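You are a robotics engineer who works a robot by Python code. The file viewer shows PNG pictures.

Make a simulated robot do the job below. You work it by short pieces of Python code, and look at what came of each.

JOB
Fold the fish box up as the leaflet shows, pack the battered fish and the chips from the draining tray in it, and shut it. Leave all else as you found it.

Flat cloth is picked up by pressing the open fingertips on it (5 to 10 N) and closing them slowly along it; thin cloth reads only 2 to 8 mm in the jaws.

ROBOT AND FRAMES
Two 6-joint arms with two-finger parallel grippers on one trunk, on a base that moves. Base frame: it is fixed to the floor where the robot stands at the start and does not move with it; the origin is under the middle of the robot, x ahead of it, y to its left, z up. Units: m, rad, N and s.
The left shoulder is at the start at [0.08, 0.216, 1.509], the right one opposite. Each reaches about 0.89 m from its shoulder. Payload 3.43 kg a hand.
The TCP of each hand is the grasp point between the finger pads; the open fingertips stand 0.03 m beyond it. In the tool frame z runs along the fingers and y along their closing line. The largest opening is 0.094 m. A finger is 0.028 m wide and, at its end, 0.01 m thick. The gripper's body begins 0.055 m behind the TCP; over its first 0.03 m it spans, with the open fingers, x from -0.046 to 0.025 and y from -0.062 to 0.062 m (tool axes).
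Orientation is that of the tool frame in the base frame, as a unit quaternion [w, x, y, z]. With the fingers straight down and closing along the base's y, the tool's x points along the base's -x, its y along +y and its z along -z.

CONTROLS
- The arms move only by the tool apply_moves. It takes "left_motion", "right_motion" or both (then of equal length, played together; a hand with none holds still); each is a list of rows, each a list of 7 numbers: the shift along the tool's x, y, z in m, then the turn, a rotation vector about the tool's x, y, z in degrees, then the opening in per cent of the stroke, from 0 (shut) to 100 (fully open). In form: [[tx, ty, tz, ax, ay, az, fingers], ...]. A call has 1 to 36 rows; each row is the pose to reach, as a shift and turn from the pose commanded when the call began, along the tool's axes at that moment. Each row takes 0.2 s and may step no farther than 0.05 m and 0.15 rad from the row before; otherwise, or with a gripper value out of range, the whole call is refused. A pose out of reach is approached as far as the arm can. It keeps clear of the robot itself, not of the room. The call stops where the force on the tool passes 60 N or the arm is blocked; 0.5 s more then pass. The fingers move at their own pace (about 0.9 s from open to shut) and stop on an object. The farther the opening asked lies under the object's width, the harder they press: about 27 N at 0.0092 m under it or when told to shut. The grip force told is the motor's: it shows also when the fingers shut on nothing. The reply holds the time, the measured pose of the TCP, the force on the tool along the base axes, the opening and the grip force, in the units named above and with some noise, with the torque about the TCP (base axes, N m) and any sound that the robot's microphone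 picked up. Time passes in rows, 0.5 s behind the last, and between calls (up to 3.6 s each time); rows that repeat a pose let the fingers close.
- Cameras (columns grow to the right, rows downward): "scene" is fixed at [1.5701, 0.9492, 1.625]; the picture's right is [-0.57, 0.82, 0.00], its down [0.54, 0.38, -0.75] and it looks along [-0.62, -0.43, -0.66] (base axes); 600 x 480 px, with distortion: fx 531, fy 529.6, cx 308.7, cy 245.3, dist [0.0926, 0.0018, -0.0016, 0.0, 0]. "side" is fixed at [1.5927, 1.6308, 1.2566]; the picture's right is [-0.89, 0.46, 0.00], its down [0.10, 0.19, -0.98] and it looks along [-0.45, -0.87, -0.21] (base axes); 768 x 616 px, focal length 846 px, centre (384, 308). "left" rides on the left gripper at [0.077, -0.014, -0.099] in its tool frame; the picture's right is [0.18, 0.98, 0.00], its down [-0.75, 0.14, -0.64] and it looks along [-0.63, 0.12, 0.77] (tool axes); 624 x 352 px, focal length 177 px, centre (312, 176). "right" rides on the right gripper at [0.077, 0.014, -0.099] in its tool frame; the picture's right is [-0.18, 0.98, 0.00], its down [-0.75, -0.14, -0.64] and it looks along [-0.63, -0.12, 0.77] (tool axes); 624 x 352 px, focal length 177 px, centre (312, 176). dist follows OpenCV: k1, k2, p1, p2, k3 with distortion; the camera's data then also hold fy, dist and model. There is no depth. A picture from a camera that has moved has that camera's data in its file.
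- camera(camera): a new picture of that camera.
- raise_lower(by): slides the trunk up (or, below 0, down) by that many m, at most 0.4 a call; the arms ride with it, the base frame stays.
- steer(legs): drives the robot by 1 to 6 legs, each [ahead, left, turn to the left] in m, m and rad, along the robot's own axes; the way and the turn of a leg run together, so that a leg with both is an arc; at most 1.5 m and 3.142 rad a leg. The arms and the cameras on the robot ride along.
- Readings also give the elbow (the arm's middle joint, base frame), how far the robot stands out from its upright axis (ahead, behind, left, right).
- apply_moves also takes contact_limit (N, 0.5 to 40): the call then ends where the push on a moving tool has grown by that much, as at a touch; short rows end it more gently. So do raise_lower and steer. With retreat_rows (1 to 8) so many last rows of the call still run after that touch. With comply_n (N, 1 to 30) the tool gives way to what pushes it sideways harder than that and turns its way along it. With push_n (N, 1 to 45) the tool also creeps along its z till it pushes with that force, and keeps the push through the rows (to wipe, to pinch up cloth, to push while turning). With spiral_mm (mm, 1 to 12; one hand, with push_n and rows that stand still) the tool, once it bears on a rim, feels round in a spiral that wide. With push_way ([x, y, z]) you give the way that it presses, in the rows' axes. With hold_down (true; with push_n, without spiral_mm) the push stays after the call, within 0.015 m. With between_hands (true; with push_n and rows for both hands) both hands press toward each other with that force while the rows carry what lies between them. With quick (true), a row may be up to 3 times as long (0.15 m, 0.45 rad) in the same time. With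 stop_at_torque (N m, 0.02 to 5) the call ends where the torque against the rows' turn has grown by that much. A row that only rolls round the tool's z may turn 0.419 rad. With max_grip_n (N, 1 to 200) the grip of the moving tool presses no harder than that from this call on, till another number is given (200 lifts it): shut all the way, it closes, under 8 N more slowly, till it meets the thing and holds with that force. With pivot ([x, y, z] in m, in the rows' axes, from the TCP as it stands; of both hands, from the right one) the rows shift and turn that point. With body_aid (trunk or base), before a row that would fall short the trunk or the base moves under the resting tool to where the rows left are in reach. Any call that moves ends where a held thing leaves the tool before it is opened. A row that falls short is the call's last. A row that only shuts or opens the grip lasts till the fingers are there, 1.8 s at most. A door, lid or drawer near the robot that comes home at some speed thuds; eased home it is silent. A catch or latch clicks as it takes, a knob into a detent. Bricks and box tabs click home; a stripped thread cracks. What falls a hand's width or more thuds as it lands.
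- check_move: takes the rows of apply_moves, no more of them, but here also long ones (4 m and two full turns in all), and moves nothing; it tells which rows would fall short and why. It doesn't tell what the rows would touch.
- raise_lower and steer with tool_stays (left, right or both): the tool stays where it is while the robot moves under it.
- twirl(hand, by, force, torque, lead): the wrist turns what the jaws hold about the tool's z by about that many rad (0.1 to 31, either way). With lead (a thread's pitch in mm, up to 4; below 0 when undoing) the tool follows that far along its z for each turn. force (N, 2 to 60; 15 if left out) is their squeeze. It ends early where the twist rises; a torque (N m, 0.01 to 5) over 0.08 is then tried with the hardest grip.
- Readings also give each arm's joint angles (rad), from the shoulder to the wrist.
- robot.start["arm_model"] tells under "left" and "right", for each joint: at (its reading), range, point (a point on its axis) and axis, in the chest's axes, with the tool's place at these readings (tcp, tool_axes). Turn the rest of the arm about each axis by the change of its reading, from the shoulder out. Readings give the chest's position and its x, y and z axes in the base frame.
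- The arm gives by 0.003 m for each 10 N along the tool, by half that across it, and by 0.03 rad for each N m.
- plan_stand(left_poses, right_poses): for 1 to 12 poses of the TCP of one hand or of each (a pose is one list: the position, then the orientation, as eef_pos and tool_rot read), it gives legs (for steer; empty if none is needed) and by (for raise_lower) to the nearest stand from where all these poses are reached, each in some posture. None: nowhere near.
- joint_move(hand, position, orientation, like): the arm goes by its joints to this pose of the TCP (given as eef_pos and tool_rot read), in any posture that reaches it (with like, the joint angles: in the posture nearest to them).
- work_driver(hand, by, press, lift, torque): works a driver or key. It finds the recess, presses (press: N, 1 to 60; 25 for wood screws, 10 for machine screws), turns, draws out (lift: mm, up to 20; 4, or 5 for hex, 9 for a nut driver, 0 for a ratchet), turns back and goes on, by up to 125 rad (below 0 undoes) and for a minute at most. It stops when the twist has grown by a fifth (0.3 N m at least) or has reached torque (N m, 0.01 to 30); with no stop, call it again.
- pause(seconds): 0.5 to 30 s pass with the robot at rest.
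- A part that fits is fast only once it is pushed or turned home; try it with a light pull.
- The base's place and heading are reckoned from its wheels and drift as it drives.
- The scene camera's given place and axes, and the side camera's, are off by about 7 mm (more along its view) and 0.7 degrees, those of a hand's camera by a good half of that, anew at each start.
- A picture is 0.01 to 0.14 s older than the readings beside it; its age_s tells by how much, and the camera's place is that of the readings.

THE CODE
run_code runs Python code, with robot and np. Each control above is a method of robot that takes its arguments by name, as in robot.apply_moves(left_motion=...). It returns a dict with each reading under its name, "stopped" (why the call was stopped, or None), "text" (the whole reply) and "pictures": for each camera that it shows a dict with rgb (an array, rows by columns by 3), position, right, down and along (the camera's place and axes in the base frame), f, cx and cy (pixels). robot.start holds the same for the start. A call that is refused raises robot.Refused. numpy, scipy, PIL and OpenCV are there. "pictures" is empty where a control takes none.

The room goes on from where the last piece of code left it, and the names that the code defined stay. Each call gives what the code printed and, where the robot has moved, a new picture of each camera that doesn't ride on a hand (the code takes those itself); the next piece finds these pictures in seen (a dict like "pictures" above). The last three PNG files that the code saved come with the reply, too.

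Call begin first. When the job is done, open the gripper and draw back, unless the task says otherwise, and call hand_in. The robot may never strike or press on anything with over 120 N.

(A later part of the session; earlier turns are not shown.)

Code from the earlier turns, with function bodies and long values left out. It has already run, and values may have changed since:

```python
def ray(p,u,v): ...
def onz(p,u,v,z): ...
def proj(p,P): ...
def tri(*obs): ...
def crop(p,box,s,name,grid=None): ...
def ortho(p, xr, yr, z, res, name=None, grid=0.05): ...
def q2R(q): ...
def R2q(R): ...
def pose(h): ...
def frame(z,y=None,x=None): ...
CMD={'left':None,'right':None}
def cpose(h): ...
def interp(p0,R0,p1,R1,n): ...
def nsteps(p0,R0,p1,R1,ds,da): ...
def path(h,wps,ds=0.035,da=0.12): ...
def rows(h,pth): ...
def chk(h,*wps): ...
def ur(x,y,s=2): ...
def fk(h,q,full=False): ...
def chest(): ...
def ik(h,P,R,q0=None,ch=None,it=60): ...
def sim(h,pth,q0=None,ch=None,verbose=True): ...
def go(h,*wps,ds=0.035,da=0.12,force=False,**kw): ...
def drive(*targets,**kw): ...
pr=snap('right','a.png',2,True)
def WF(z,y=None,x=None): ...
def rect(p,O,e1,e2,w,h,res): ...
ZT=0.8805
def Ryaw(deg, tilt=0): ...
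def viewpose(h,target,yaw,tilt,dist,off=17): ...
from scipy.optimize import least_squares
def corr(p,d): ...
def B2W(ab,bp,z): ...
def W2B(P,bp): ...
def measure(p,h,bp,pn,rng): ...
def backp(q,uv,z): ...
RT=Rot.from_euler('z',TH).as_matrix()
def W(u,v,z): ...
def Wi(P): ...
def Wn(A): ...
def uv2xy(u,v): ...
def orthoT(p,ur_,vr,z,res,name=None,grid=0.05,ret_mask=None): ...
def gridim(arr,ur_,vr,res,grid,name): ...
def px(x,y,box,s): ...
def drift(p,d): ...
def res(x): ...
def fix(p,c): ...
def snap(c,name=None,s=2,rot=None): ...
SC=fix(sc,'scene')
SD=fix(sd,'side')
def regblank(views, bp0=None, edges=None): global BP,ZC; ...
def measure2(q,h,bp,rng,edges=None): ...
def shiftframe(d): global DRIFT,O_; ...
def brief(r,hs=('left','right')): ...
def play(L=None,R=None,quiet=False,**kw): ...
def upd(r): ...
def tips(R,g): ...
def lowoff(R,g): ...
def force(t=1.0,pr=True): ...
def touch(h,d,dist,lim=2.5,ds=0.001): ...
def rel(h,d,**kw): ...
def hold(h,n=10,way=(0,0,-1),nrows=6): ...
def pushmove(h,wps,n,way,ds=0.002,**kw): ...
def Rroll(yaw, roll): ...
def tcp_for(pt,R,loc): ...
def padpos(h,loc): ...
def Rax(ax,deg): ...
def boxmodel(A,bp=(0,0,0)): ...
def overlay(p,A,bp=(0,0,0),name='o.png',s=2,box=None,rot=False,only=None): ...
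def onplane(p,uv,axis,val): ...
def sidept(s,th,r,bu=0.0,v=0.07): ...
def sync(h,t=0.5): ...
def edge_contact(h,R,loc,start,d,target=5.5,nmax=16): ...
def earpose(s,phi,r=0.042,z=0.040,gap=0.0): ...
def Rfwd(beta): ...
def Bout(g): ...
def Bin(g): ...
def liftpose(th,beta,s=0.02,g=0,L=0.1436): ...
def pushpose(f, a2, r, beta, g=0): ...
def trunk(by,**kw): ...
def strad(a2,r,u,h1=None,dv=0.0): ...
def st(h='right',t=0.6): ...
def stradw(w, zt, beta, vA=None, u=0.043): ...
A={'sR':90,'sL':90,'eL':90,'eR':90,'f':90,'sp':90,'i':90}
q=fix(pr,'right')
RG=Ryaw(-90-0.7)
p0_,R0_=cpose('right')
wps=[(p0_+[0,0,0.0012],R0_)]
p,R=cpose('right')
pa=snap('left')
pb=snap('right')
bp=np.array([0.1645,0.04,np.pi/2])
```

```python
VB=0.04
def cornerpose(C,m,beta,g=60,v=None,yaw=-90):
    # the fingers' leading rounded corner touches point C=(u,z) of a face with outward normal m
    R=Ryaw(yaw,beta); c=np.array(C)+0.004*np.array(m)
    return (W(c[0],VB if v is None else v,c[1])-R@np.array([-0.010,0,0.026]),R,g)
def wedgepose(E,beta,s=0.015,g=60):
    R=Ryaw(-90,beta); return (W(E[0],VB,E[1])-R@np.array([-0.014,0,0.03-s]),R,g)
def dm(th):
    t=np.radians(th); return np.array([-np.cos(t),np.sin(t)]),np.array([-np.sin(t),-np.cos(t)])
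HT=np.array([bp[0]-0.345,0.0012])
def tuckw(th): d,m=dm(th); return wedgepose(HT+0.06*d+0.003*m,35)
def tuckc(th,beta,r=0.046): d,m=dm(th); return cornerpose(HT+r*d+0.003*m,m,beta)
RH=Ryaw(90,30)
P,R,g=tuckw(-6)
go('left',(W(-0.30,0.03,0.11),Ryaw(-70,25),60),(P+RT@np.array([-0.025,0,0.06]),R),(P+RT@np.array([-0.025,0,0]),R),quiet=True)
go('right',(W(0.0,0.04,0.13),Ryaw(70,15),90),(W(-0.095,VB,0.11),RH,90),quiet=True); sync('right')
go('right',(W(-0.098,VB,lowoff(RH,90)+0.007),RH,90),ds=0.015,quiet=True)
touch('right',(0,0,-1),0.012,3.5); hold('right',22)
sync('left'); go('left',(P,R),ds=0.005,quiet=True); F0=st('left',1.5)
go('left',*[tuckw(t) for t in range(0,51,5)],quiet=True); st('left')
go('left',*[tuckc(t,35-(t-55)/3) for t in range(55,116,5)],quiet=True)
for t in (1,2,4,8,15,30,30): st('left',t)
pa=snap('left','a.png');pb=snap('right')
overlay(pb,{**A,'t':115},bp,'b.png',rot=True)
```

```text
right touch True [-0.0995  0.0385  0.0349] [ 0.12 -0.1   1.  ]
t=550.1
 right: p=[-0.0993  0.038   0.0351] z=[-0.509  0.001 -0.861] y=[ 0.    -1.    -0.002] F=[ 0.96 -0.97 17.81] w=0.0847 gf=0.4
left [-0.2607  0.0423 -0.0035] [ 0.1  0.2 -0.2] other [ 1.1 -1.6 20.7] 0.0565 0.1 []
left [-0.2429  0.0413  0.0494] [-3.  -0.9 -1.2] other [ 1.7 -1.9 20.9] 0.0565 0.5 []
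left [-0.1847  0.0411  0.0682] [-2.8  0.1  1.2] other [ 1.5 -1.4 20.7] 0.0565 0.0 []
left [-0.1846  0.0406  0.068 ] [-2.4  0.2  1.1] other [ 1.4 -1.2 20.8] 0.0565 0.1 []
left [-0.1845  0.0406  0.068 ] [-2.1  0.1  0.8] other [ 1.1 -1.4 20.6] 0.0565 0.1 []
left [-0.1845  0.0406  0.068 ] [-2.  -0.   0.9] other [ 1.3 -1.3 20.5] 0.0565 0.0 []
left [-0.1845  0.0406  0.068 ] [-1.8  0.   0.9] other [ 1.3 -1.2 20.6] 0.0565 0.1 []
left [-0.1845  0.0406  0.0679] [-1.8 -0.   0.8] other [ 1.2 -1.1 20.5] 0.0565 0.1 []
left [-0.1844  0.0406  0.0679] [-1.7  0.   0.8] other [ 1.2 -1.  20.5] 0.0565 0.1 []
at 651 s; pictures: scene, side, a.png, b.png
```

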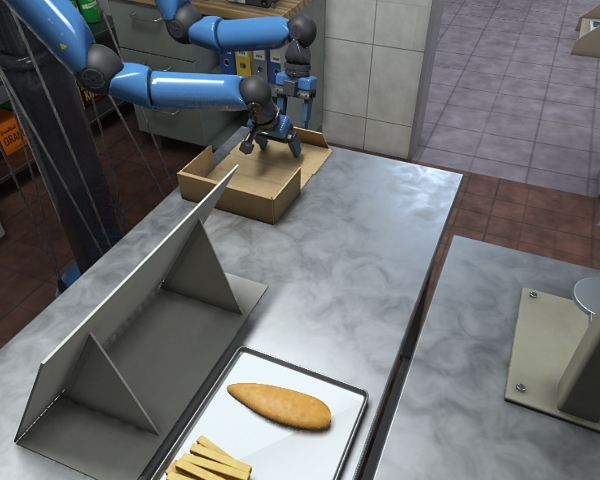

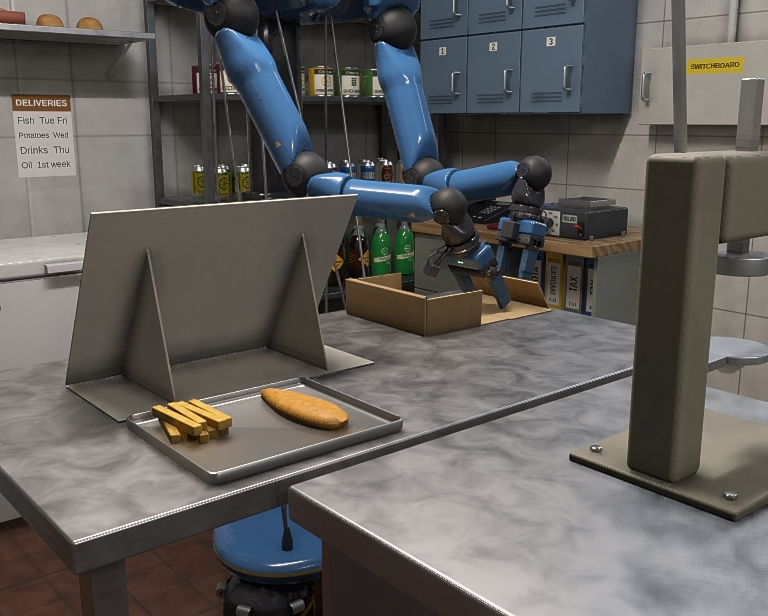

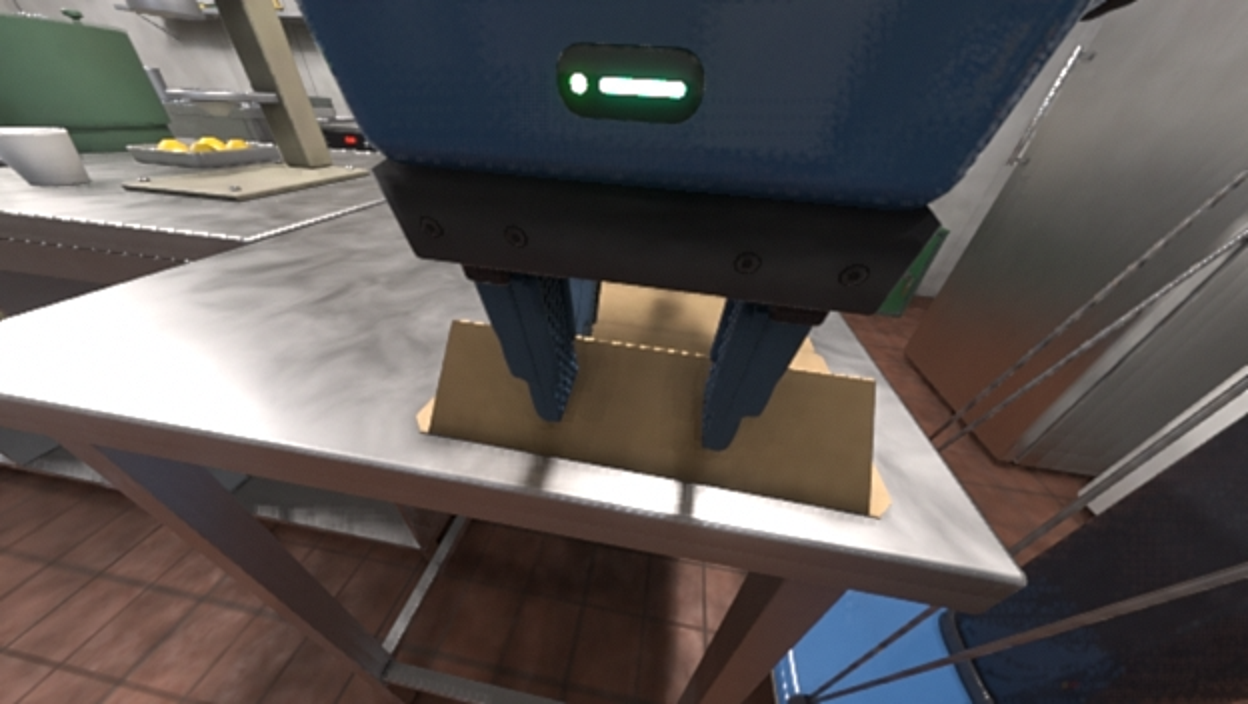

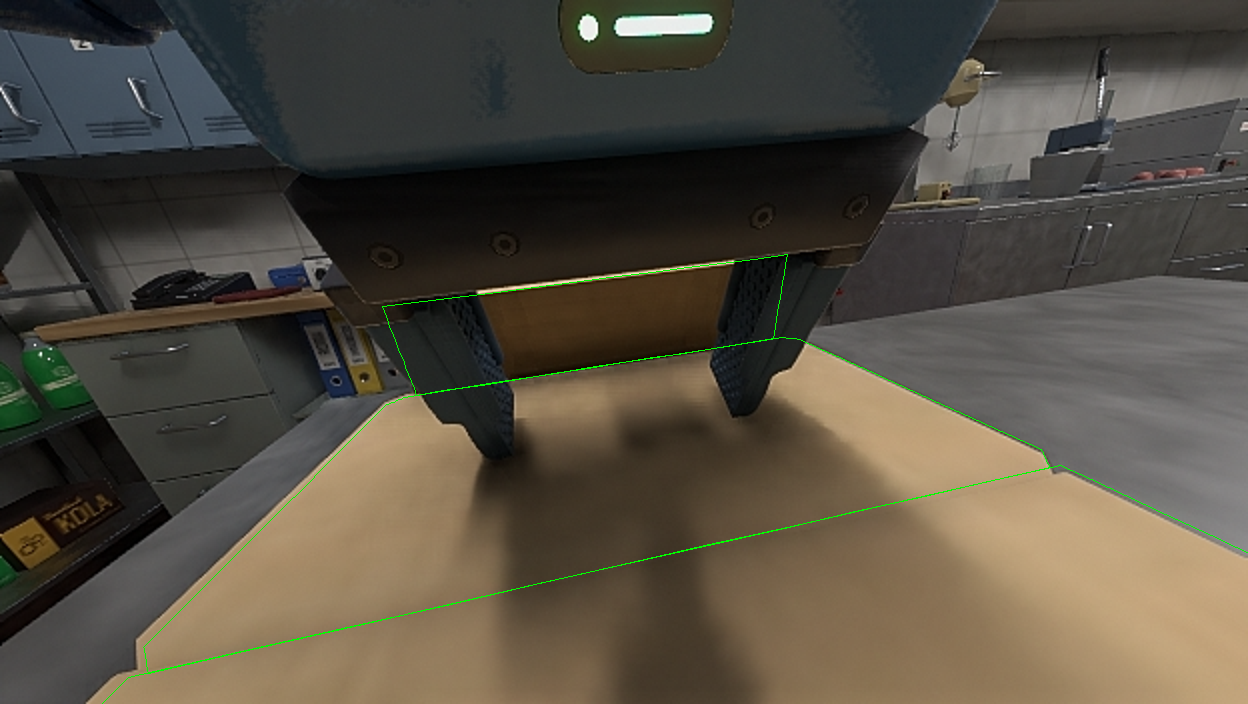

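```python
go('left',*[tuckc(t,15) for t in range(110,64,-5)],quiet=True); st('left',3)
go('left',(W(-0.23,0.04,0.075),Ryaw(-90,15)),(W(-0.23,0.03,0.12),Ryaw(-80,10)),(W(-0.20,0.0,0.115),Ryaw(0,10),100),quiet=True); st('left',1)
pa=snap('left')
overlay(pa,{**A,'t':90},bp,'a.png',rot=True)
```

```text
left [-0.2245  0.0397  0.0621] [0. 0. 0.] other [ 0.9 -1.4 20.4] 0.0565 0.1 []
left [-0.2007  0.0006  0.1152] [-0.1 -0.2  0.1] other [ 0.8 -1.8 22.5] 0.0935 0.0 []
at 660 s; pictures: scene, side, a.png
```

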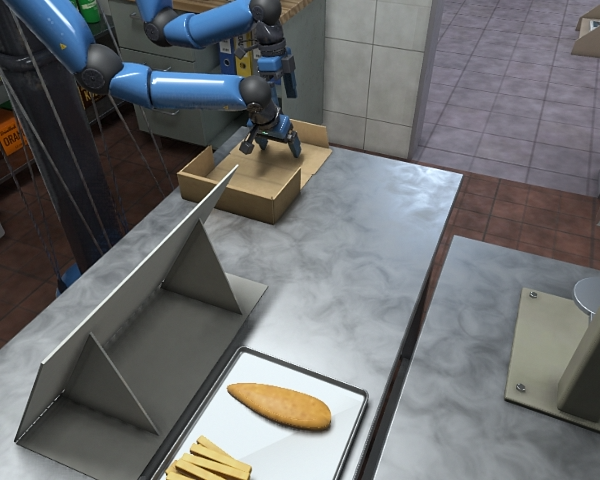

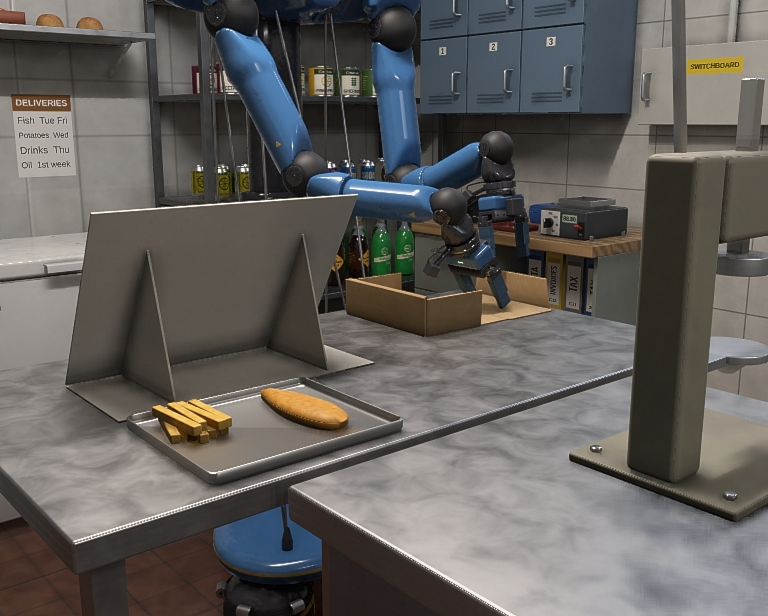

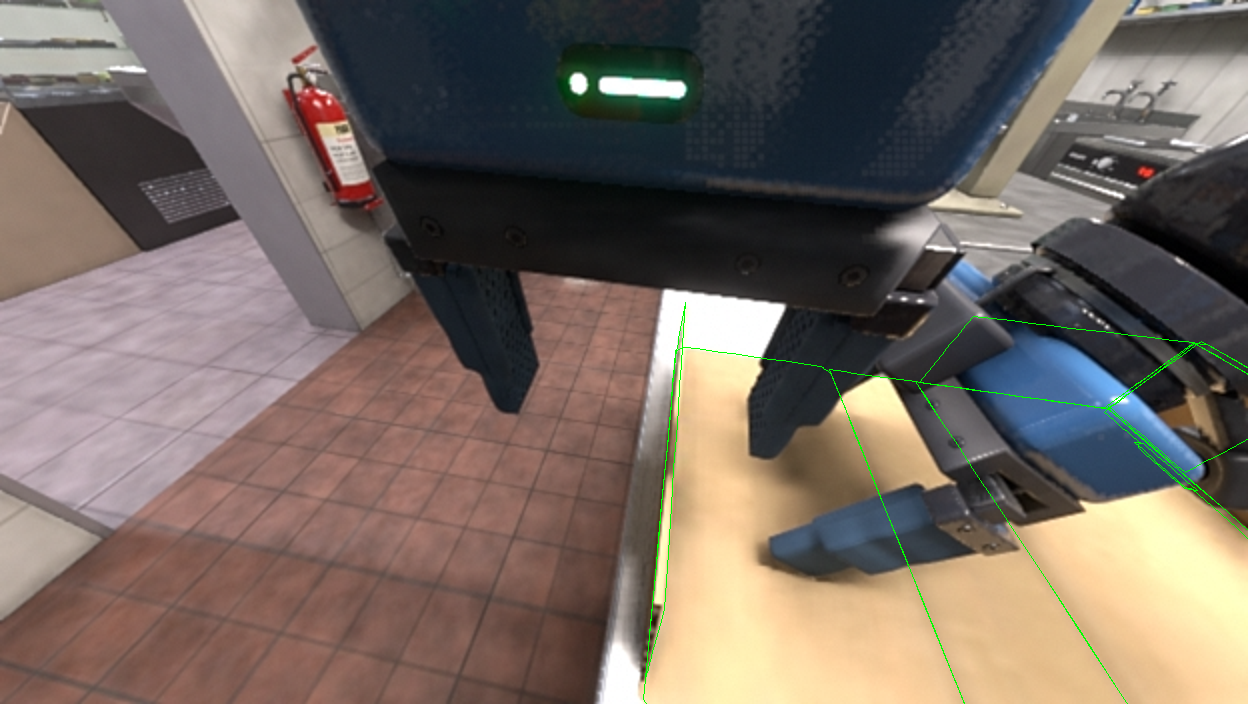

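```python
go('left',(W(-0.33,0.0,0.125),Ryaw(-50,20),60),quiet=True)
CMD['right']=None
rel('right',(0.02,0,0.09),quiet=True)
go('right',(W(0.06,0.04,0.13),Ryaw(45,10),40),(W(0.1605,0.04,0.12),Ryaw(0),40),quiet=True); sync('right')
go('right',(W(0.1605,0.04,0.046),Ryaw(0),40),ds=0.012,quiet=True); st()
p,R=cpose('right'); go('right',*[(p,R,0)]*7,max_grip_n=25,quiet=True); st()
rel('right',(0,0,0.001),quiet=True)
rel('right',(-0.04,0,0),ds=0.005,quiet=True); st()
rel('right',(0,0,-0.004),ds=0.001,quiet=True); st()
bp=np.array([0.1245,0.04,np.pi/2]); A['t']=89
HB=np.array([bp[0]-0.144,0.0012])
def lidpt(b,l,r):
    d,m=dm(b); d2,m2=dm(b+l); return HB+0.0695*d+r*d2+0.003*m2,m2
def lidw(b,l,beta=40): E,m=lidpt(b,l,0.1315+0.002); return wedgepose(E,beta)
def lidc(b,l,beta,r=0.115): C,m=lidpt(b,l,r); return cornerpose(C,m,beta)
def backc(b,beta,r=0.055): d,m=dm(b); return cornerpose(HB+r*d+0.003*m,m,beta)
P,R,g=lidw(-2,0)
go('left',(P+RT@np.array([-0.035,0,0.06]),R,60),(P+RT@np.array([-0.025,0,0]),R),quiet=True); sync('left')
go('left',(P,R),ds=0.005,quiet=True); st('left')
wl=[lidw(b,min(11,b)) for b in np.arange(0,38,3.)]+[lidc(b,11,40+(b-40)*0.3) for b in np.arange(40,91,3.)]
sim('left',path('left',wl))
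pa=snap('left'); overlay(pa,A,bp,'a.png',rot=True)
```

```text
OFF right 0.012414714054071229 0.013250582814619277
right [0.1621 0.0381 0.0455] [-0.1  0.5 -0.2] other [-0.  -0.1 -0.1] 0.0378 0.1 []
right [0.1614 0.0409 0.0463] [-0.2 -0.  -0. ] other [-0.1 -0.  -0.1] 0.0132 26.8 []
right [0.1213 0.039  0.0478] [-0.2  0.  -0.4] other [-0.1 -0.   0.2] 0.0132 27.3 []
right [0.1204 0.0387 0.0443] [ 0.1 -0.3  2.3] other [-0.1  0.2  0.2] 0.0132 27.3 []
left [-0.2428  0.0396 -0.0084] [-0.1 -0.2 -0.1] other [0.3 0.1 2.6] 0.0567 0.0 []
left sim worst 0.0002 margins [1.49 1.38 0.87 1.89 0.06 1.02] bad [] 0 of 30 q [-0.    0.23  0.    1.67  0.97 -1.76 -1.29]
at 683 s; pictures: scene, side, a.png
```

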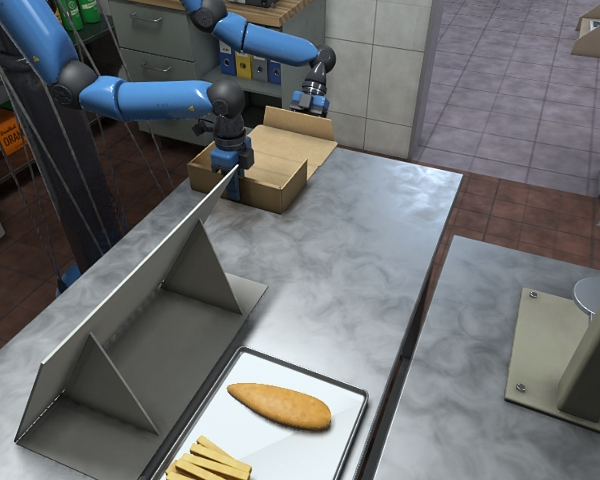

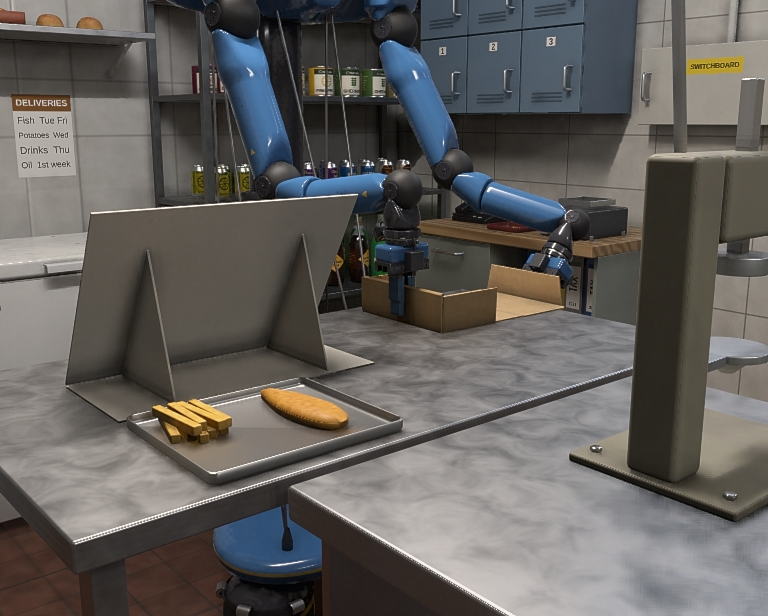

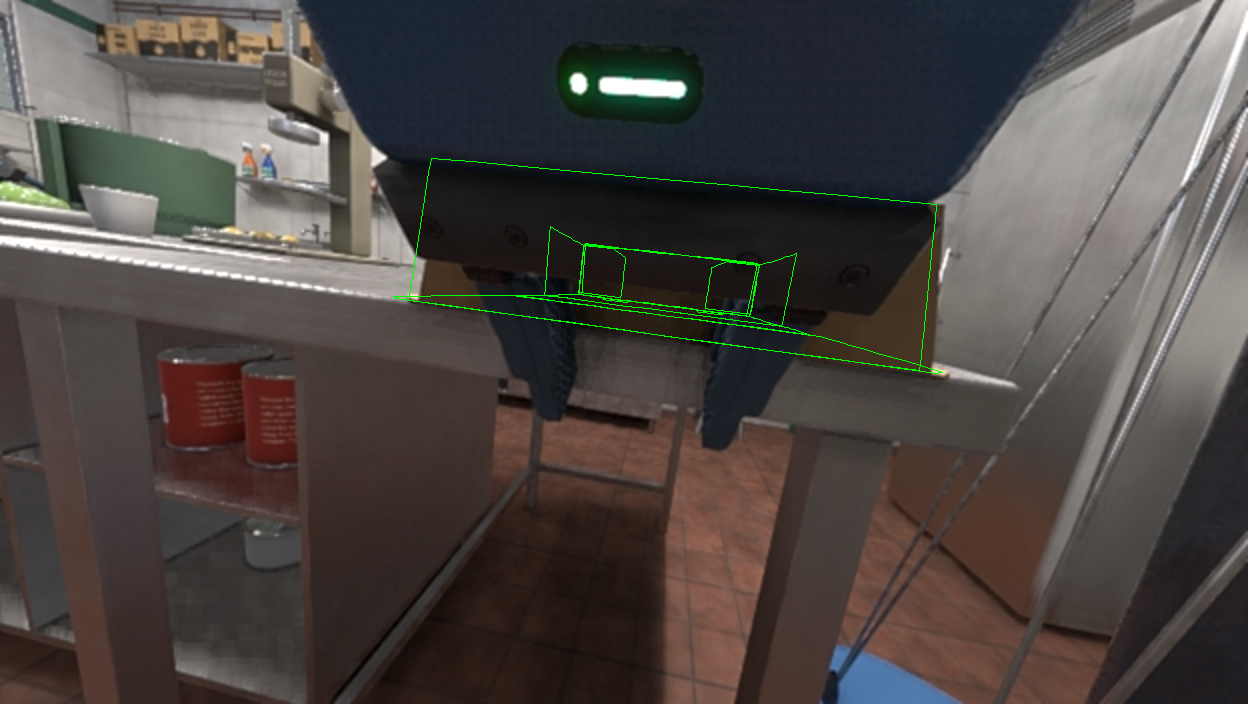

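```python
go('left',*[lidw(b,min(11,b)) for b in np.arange(0,19,2.)],quiet=True); st('left')
go('left',*[lidw(b,11) for b in np.arange(20,39,2.)],quiet=True); st('left')
go('left',*[lidc(b,11,40+(b-40)*0.3) for b in np.arange(40,61,2.)],quiet=True); st('left')
go('left',*[lidc(b,11,40+(b-40)*0.3) for b in np.arange(62,79,2.)],quiet=True); st('left',3)
pb=snap('right');ps_=snap('side');pc=snap('scene')
overlay(ps_,{**A,'b':78,'l':11},bp,'a.png',s=4,box=(330,170,650,350))
overlay(pb,{**A,'b':78,'l':11},bp,'b.png',rot=True)
```

```text
left [-0.2239  0.0406  0.0868] [-0.3  0.3 -0.5] other [ 0.9 -0.6  3. ] 0.0567 0.6 []
left [-0.1828  0.0414  0.1437] [-0.5  0.2 -0.1] other [ 0.9 -0.1  2.9] 0.0566 0.0 []
left [-0.1208  0.0397  0.1765] [-0.4 -0.4 -0.3] other [ 0.2 -0.4  3.1] 0.0566 0.0 []
left [-0.0678  0.0398  0.191 ] [-0.4  0.   0. ] other [ 0.5 -0.1  2.7] 0.0566 0.0 []
at 698 s; pictures: scene, side, a.png, b.png
```

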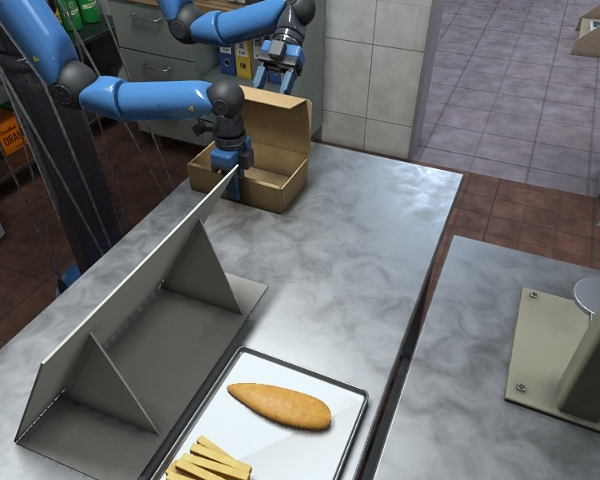

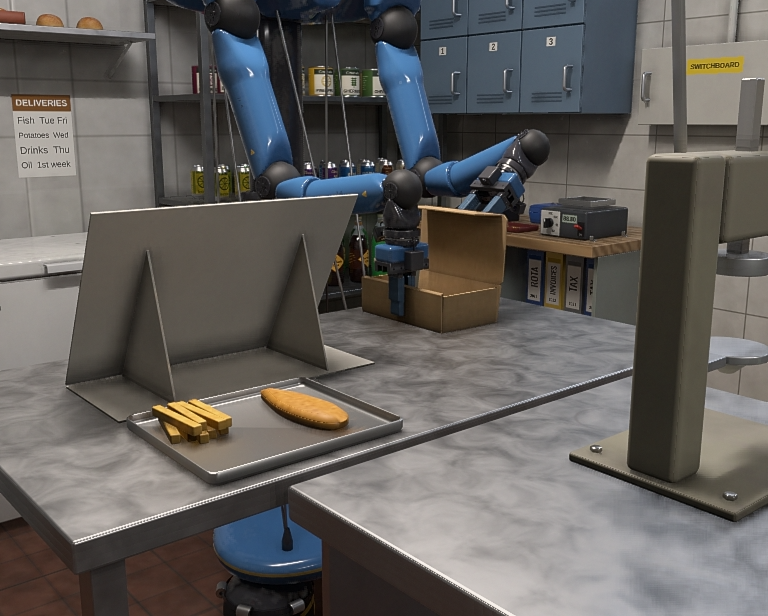

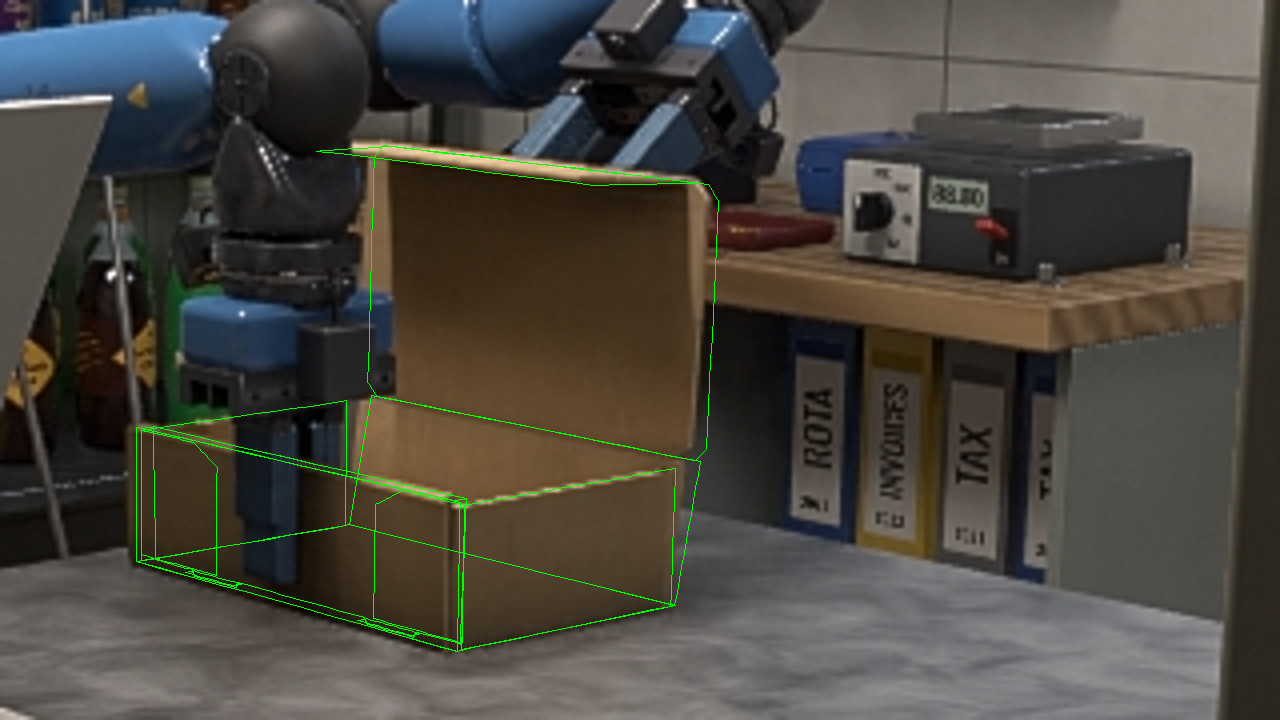

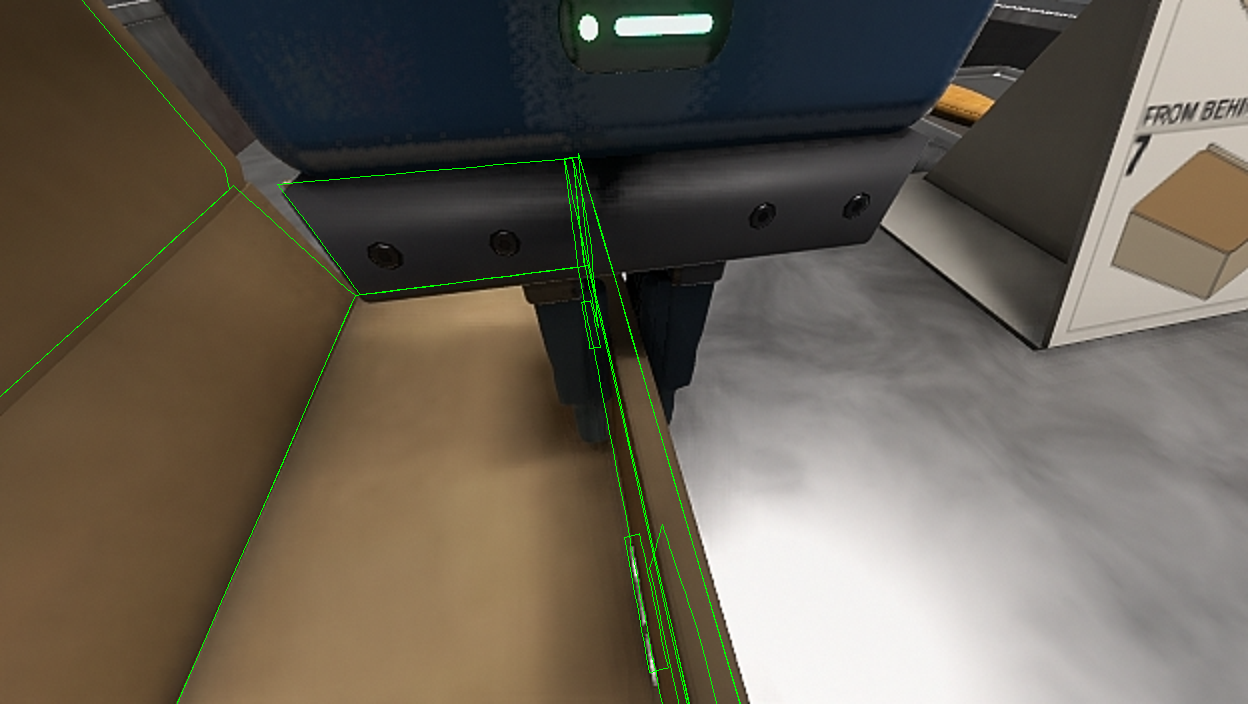

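```python
wl=[lidc(76,4,52,r) for r in np.arange(0.11,0.0,-0.015)]+[backc(76,52,0.062),backc(78,50,0.055)]
go('left',*wl,ds=0.008,quiet=True); st('left')
for b in (82,86,89,92,95,98):
    go('left',backc(b,50),ds=0.002,quiet=True); print(b,end=' '); F=st('left',1)
    if F[0]<-7: break
pb=snap('right');ps_=snap('side');pa=snap('left','c.png')
overlay(ps_,{**A,'b':b,'l':0},bp,'a.png',s=4,box=(330,170,650,350))
overlay(pb,{**A,'b':b,'l':0},bp,'b.png',rot=True)
```

```text
left [-0.0636  0.0399  0.061 ] [-0.9 -0.1 -0.2] other [ 1.  -0.4  2.8] 0.0566 0.1 []
82 left [-0.0595  0.0414  0.0642] [-1.   0.  -0.1] other [ 1.1 -0.1  3.1] 0.0566 0.0 []
86 left [-0.0556  0.0413  0.0636] [-1.1 -0.4 -0.3] other [0.6 0.  2.4] 0.0566 0.1 []
89 left [-0.053   0.0407  0.064 ] [-0.7  0.3 -0.4] other [ 1.3 -0.1  2.7] 0.0566 0.2 []
92 left [-0.0493  0.0411  0.0645] [-1.9 -0.4  0.1] other [1.6 0.5 1. ] 0.0566 0.1 []
95 left [-0.0479  0.0408  0.0649] [-5.2  0.2  0.4] other [4.5 0.7 0.9] 0.0568 0.2 []
98 left [-0.0478  0.0398  0.0653] [-7.6 -0.8  0.2] other [6.9 1.  0.9] 0.0568 0.2 []
at 713 s; pictures: scene, side, c.png, a.png, b.png
```

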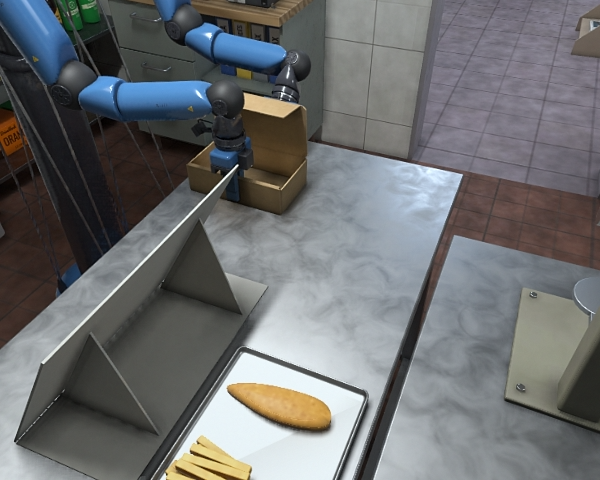

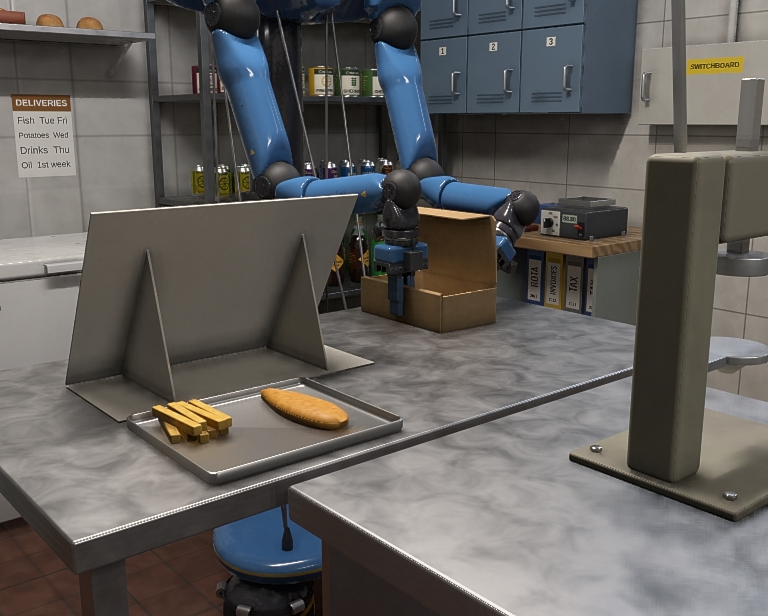

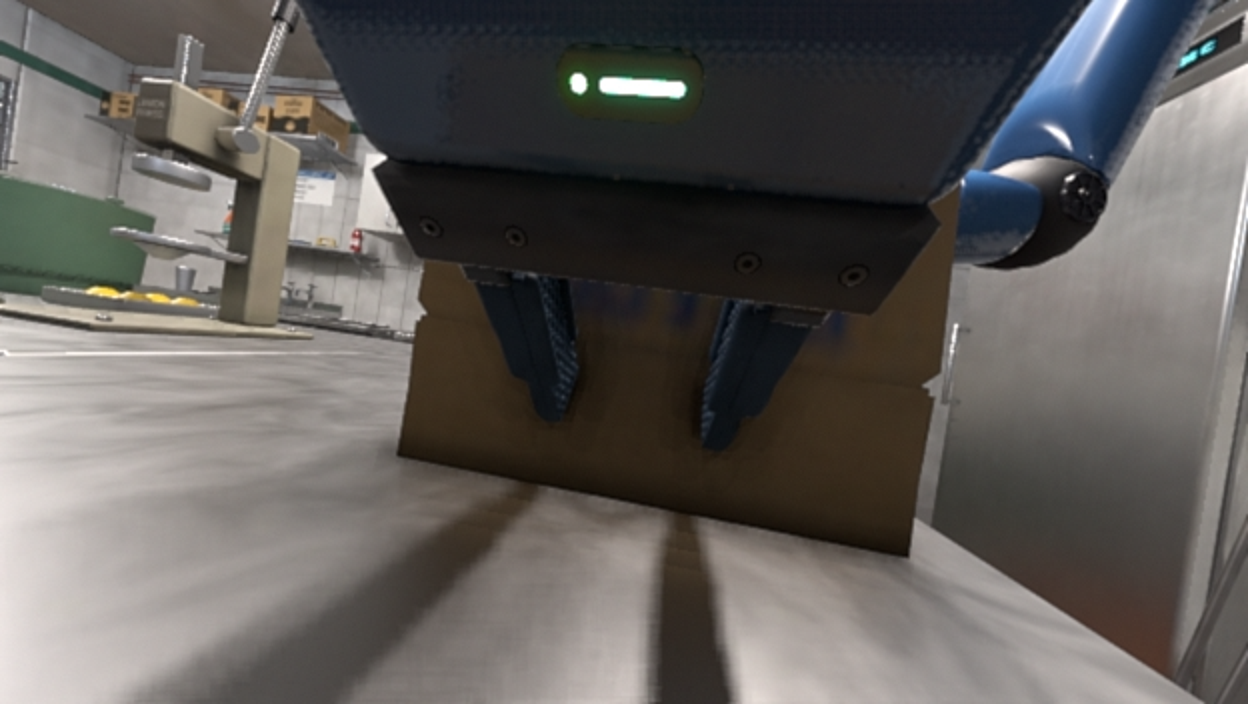

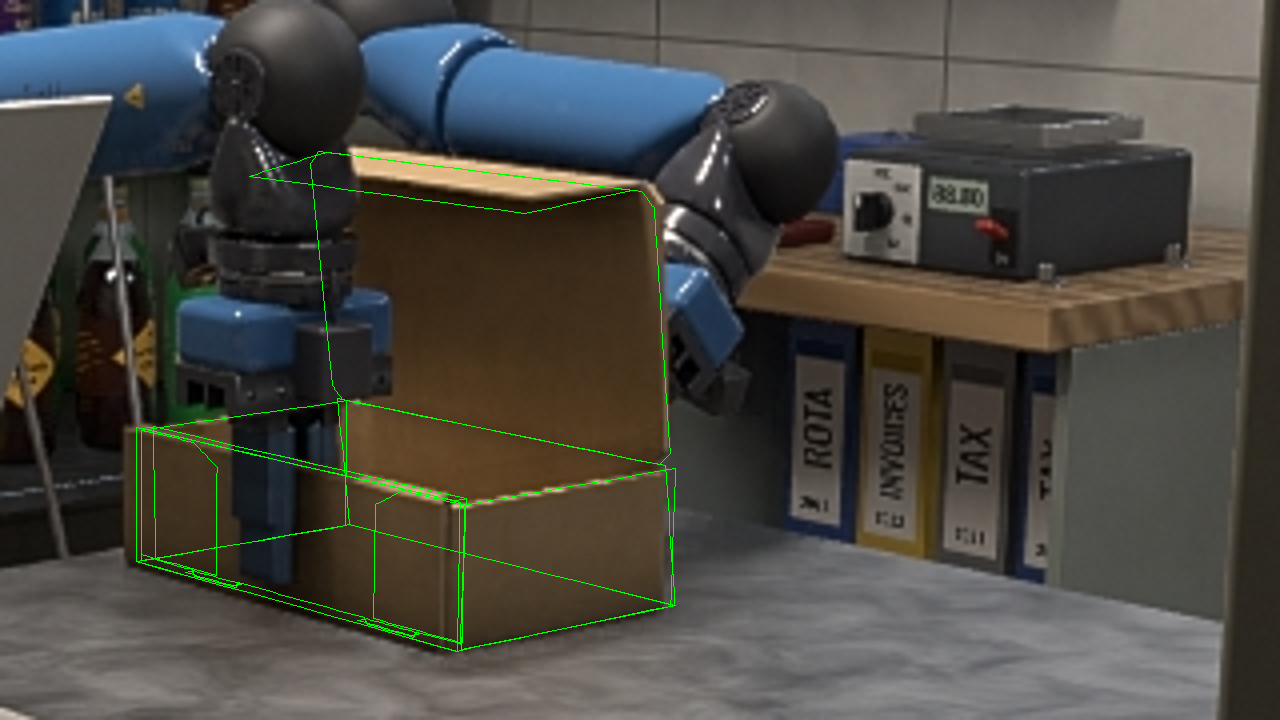

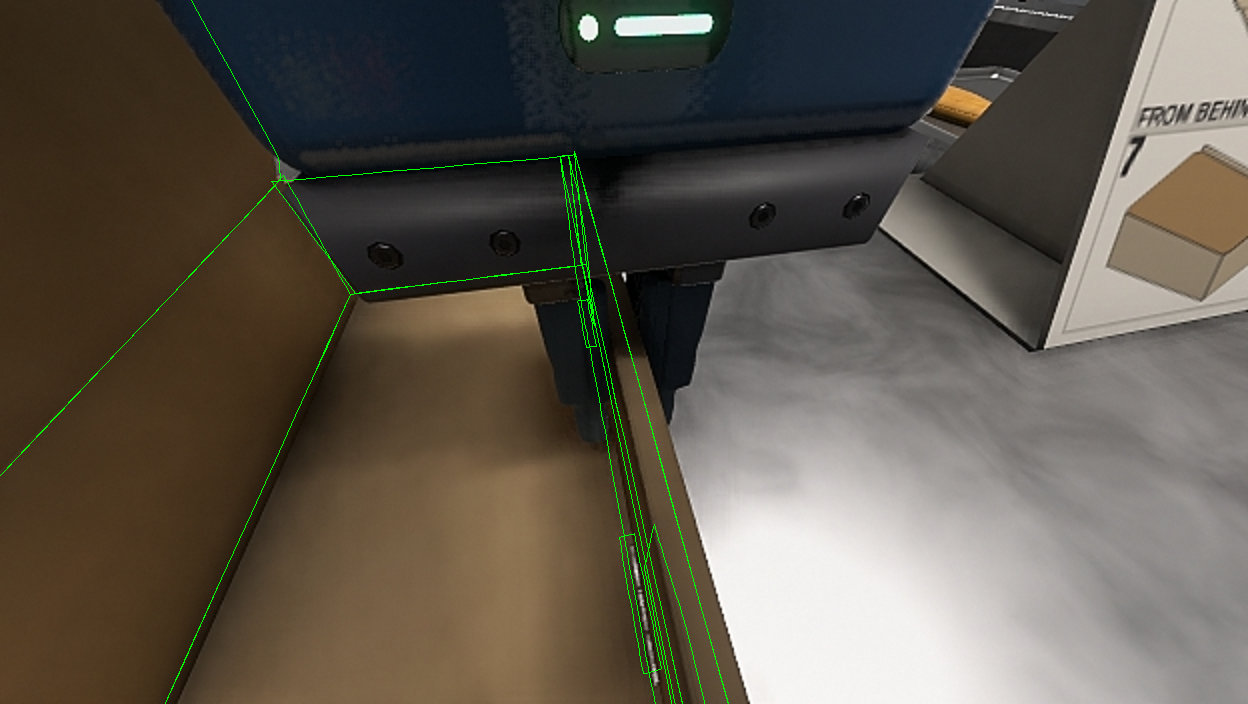

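```python
go('left',*[backc(b,50) for b in (92,85,78,70,62)],ds=0.004,quiet=True)
p,R=cpose('left'); go('left',(p+RT@np.array([-0.08,0,-0.005]),R),ds=0.012,quiet=True); st('left')
p,R=cpose('left'); go('left',(p+RT@np.array([-0.10,0,0.03]),R),quiet=True)
rel('right',(0,0,0.002),quiet=True); rel('right',(0.04,0,0),ds=0.005,quiet=True); rel('right',(0,0,-0.003),ds=0.001,quiet=True); st()
bp=np.array([0.1645,0.0385,np.pi/2]); HB=np.array([bp[0]-0.144,0.0012]); HT=np.array([bp[0]-0.345,0.0012])
go('left',(W(-0.25,-0.02,0.2),Ryaw(-45,35),100),(W(-0.12,-0.05,0.26),Ryaw(0,35),100),quiet=True); sync('left')
pa=snap('left');ps_=snap('side')
overlay(pa,{**A,'b':62,'l':0},bp,'a.png',rot=True)
overlay(ps_,{**A,'b':62,'l':0},bp,'b.png',s=4,box=(330,170,650,350))
```

```text
left [-0.1564  0.0406  0.0489] [ 0.2 -0.1 -0. ] other [-0.1 -0.3  1.2] 0.0567 0.0 []
right [0.1612 0.0398 0.0453] [-0.3  0.1  3.2] other [ 0.4 -0.1 -0.1] 0.0131 26.7 []
at 727 s; pictures: scene, side, a.png, b.png
```

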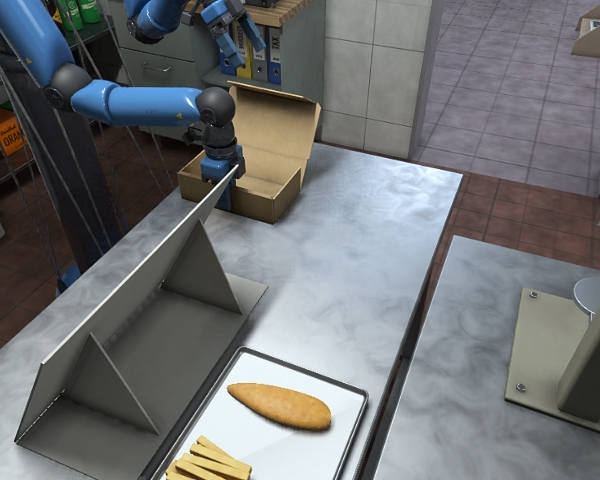

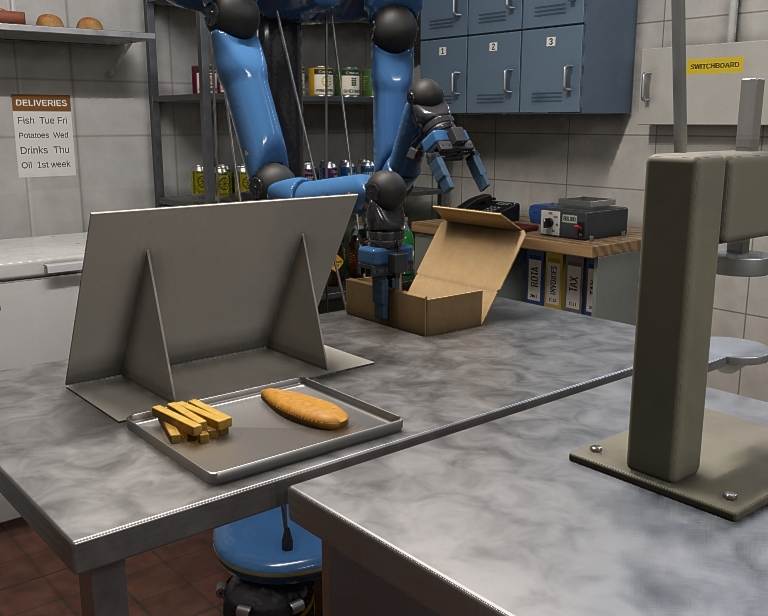

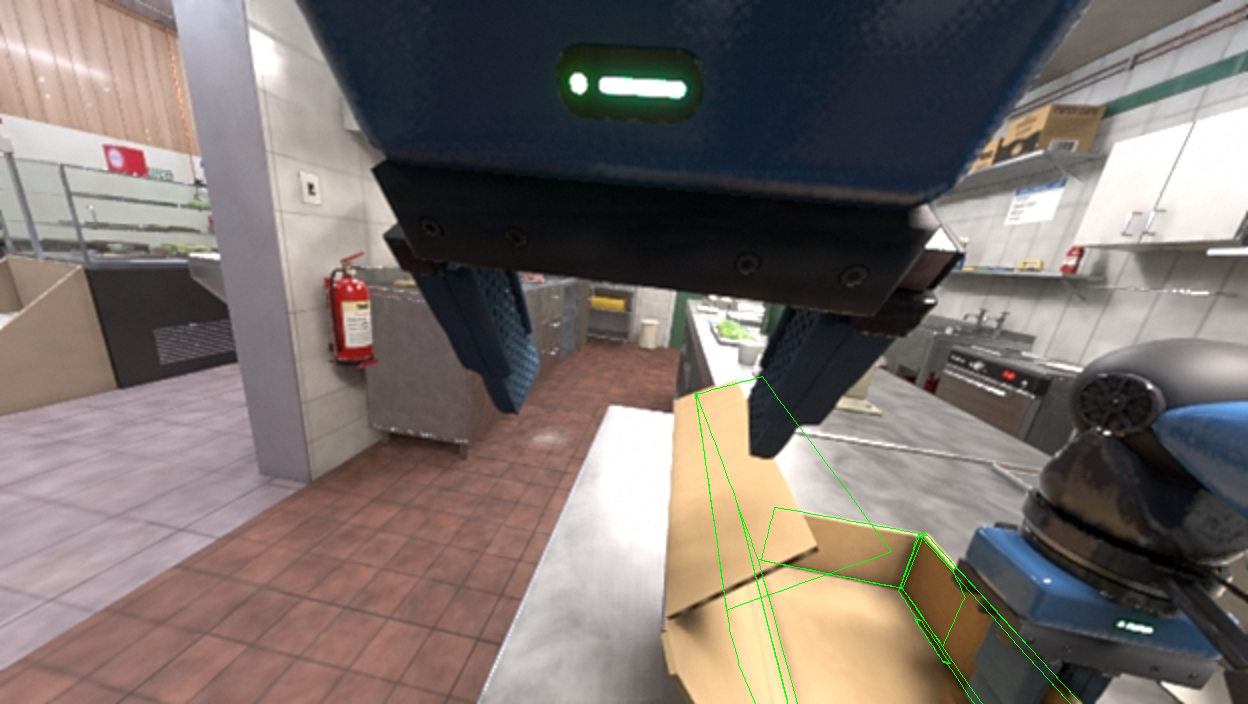

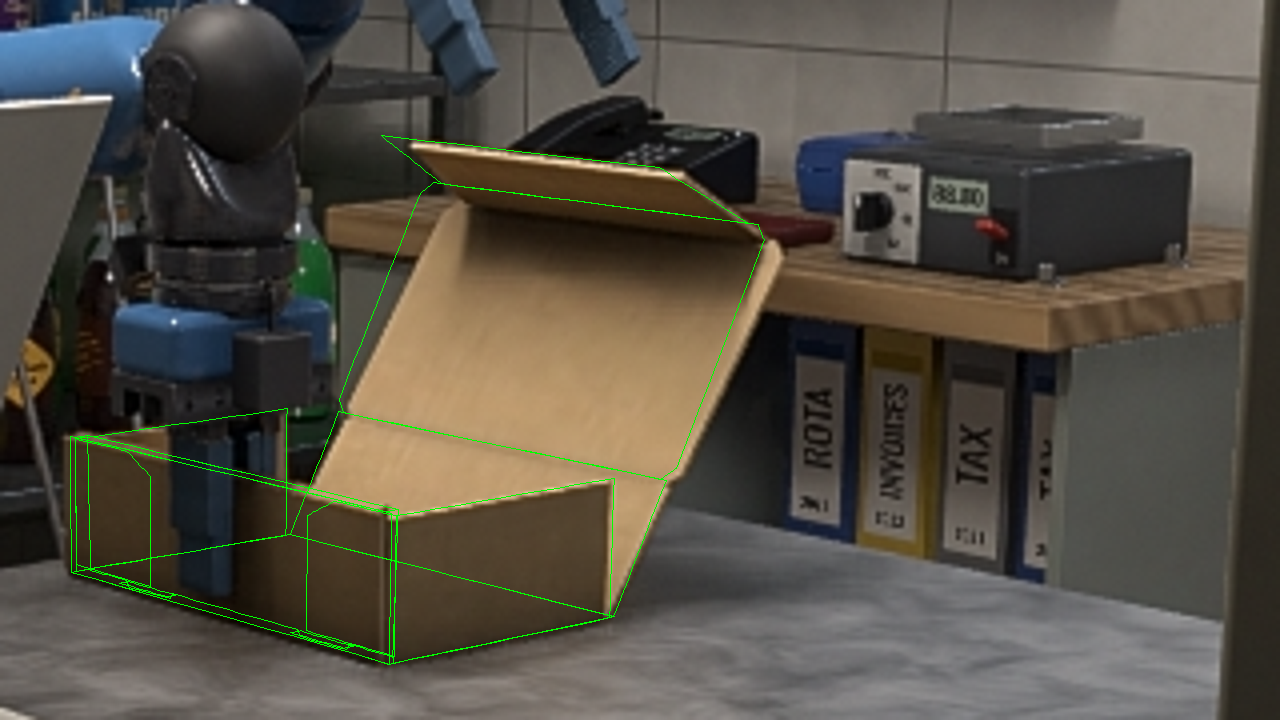

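```python
def chain(b,l,t):
    d1,_=dm(b);d2,_=dm(b+l);d3,_=dm(b+l+t)
    P1=HB+0.0695*d1;P2=P1+0.1315*d2;return P1,P2,P2+0.06*d3
def fitang(obs,x0=(60,0,80),fixed=None):
    # obs: (picture,(u,v) pixel,panel,corner index)
    def res(x):
        M=boxmodel({**A,'b':x[0],'l':x[1],'t':x[2]},bp)
        return np.concatenate([proj(p,Wn(M[n][i]))[0]-np.array(uv) for p,uv,n,i in obs]+[0.02*(x-np.array(x0))])
    s=least_squares(res,np.array(x0,float)); print('b,l,t',s.x.round(1),'res',s.fun[:-3].round(1)); return s.x
fitang([(pa,ur(817,548),'t',3),(pa,ur(668,615),'t',0),(pa,ur(741,385),'t',2),(pa,ur(674,402),'t',1),(ps_,px(680,172,(330,170),4),'t',2),(ps_,px(411,143,(330,170),4),'t',3),(ps_,px(672,482,(330,170),4),'b',2)])
RLh=Ryaw(0,20)
def hook(b,t,dz=0.016,gap=0.0,beta=20):
    # right finger's inner pad bears on the tuck's tip edge
    P1,P2,T=chain(b,0,t); R=Ryaw(0,beta)
    return (W(T[0]+0.002+gap,VB+0.01,T[1]-dz)-R@np.array([0,-0.047,0.03]),R,100)
def hook2(t,r=0.045):
    d,m=dm(t); C=HT+r*d-0.003*m; R=Ryaw(0,0)
    return (W(C[0],VB+0.01,C[1])-R@np.array([0,-0.047,0.03]),R,100)
P,R,g=hook(57,88,gap=0.018,beta=25)
w1=[(P+[0,0,0.035],R,100),(P,R,100)]
w2=[hook(b,88,beta=25*b/57) for b in np.arange(57,-1,-3.)]
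sim('left',path('left',w1+w2+[hook2(t) for t in range(80,24,-5)]))
go('left',*w1,ds=0.015,quiet=True)
go('left',*w2[:9],ds=0.012,quiet=True); st('left')
go('left',*w2[9:],ds=0.008,quiet=True); st('left')
pa=snap('left'); overlay(pa,{**A,'b':0,'l':0},bp,'a.png',rot=True)
```

```text
b,l,t [57.6 -2.7 89.3] res [-1.8 -1.4 -1.3 -3.7  3.1  3.2 -0.1 -0.3  2.9  1.   0.6  0.1  0.2  0.7]
left sim worst 0.0 margins [1.48 1.16 0.19 2.65 0.08 2.68] bad [] 0 of 36 q [ 0.14  0.25  0.    1.48 -0.   -1.73 -0.13]
left [-0.1633  0.0423  0.1738] [ 0.   0.  -0.5] other [-0.1  0.1  3.6] 0.094 0.1 []
left [-0.2286  0.0487  0.0753] [ 0.6  0.1 -0.2] other [0.4 0.3 4. ] 0.094 0.0 []
at 737 s; pictures: scene, side, a.png
```

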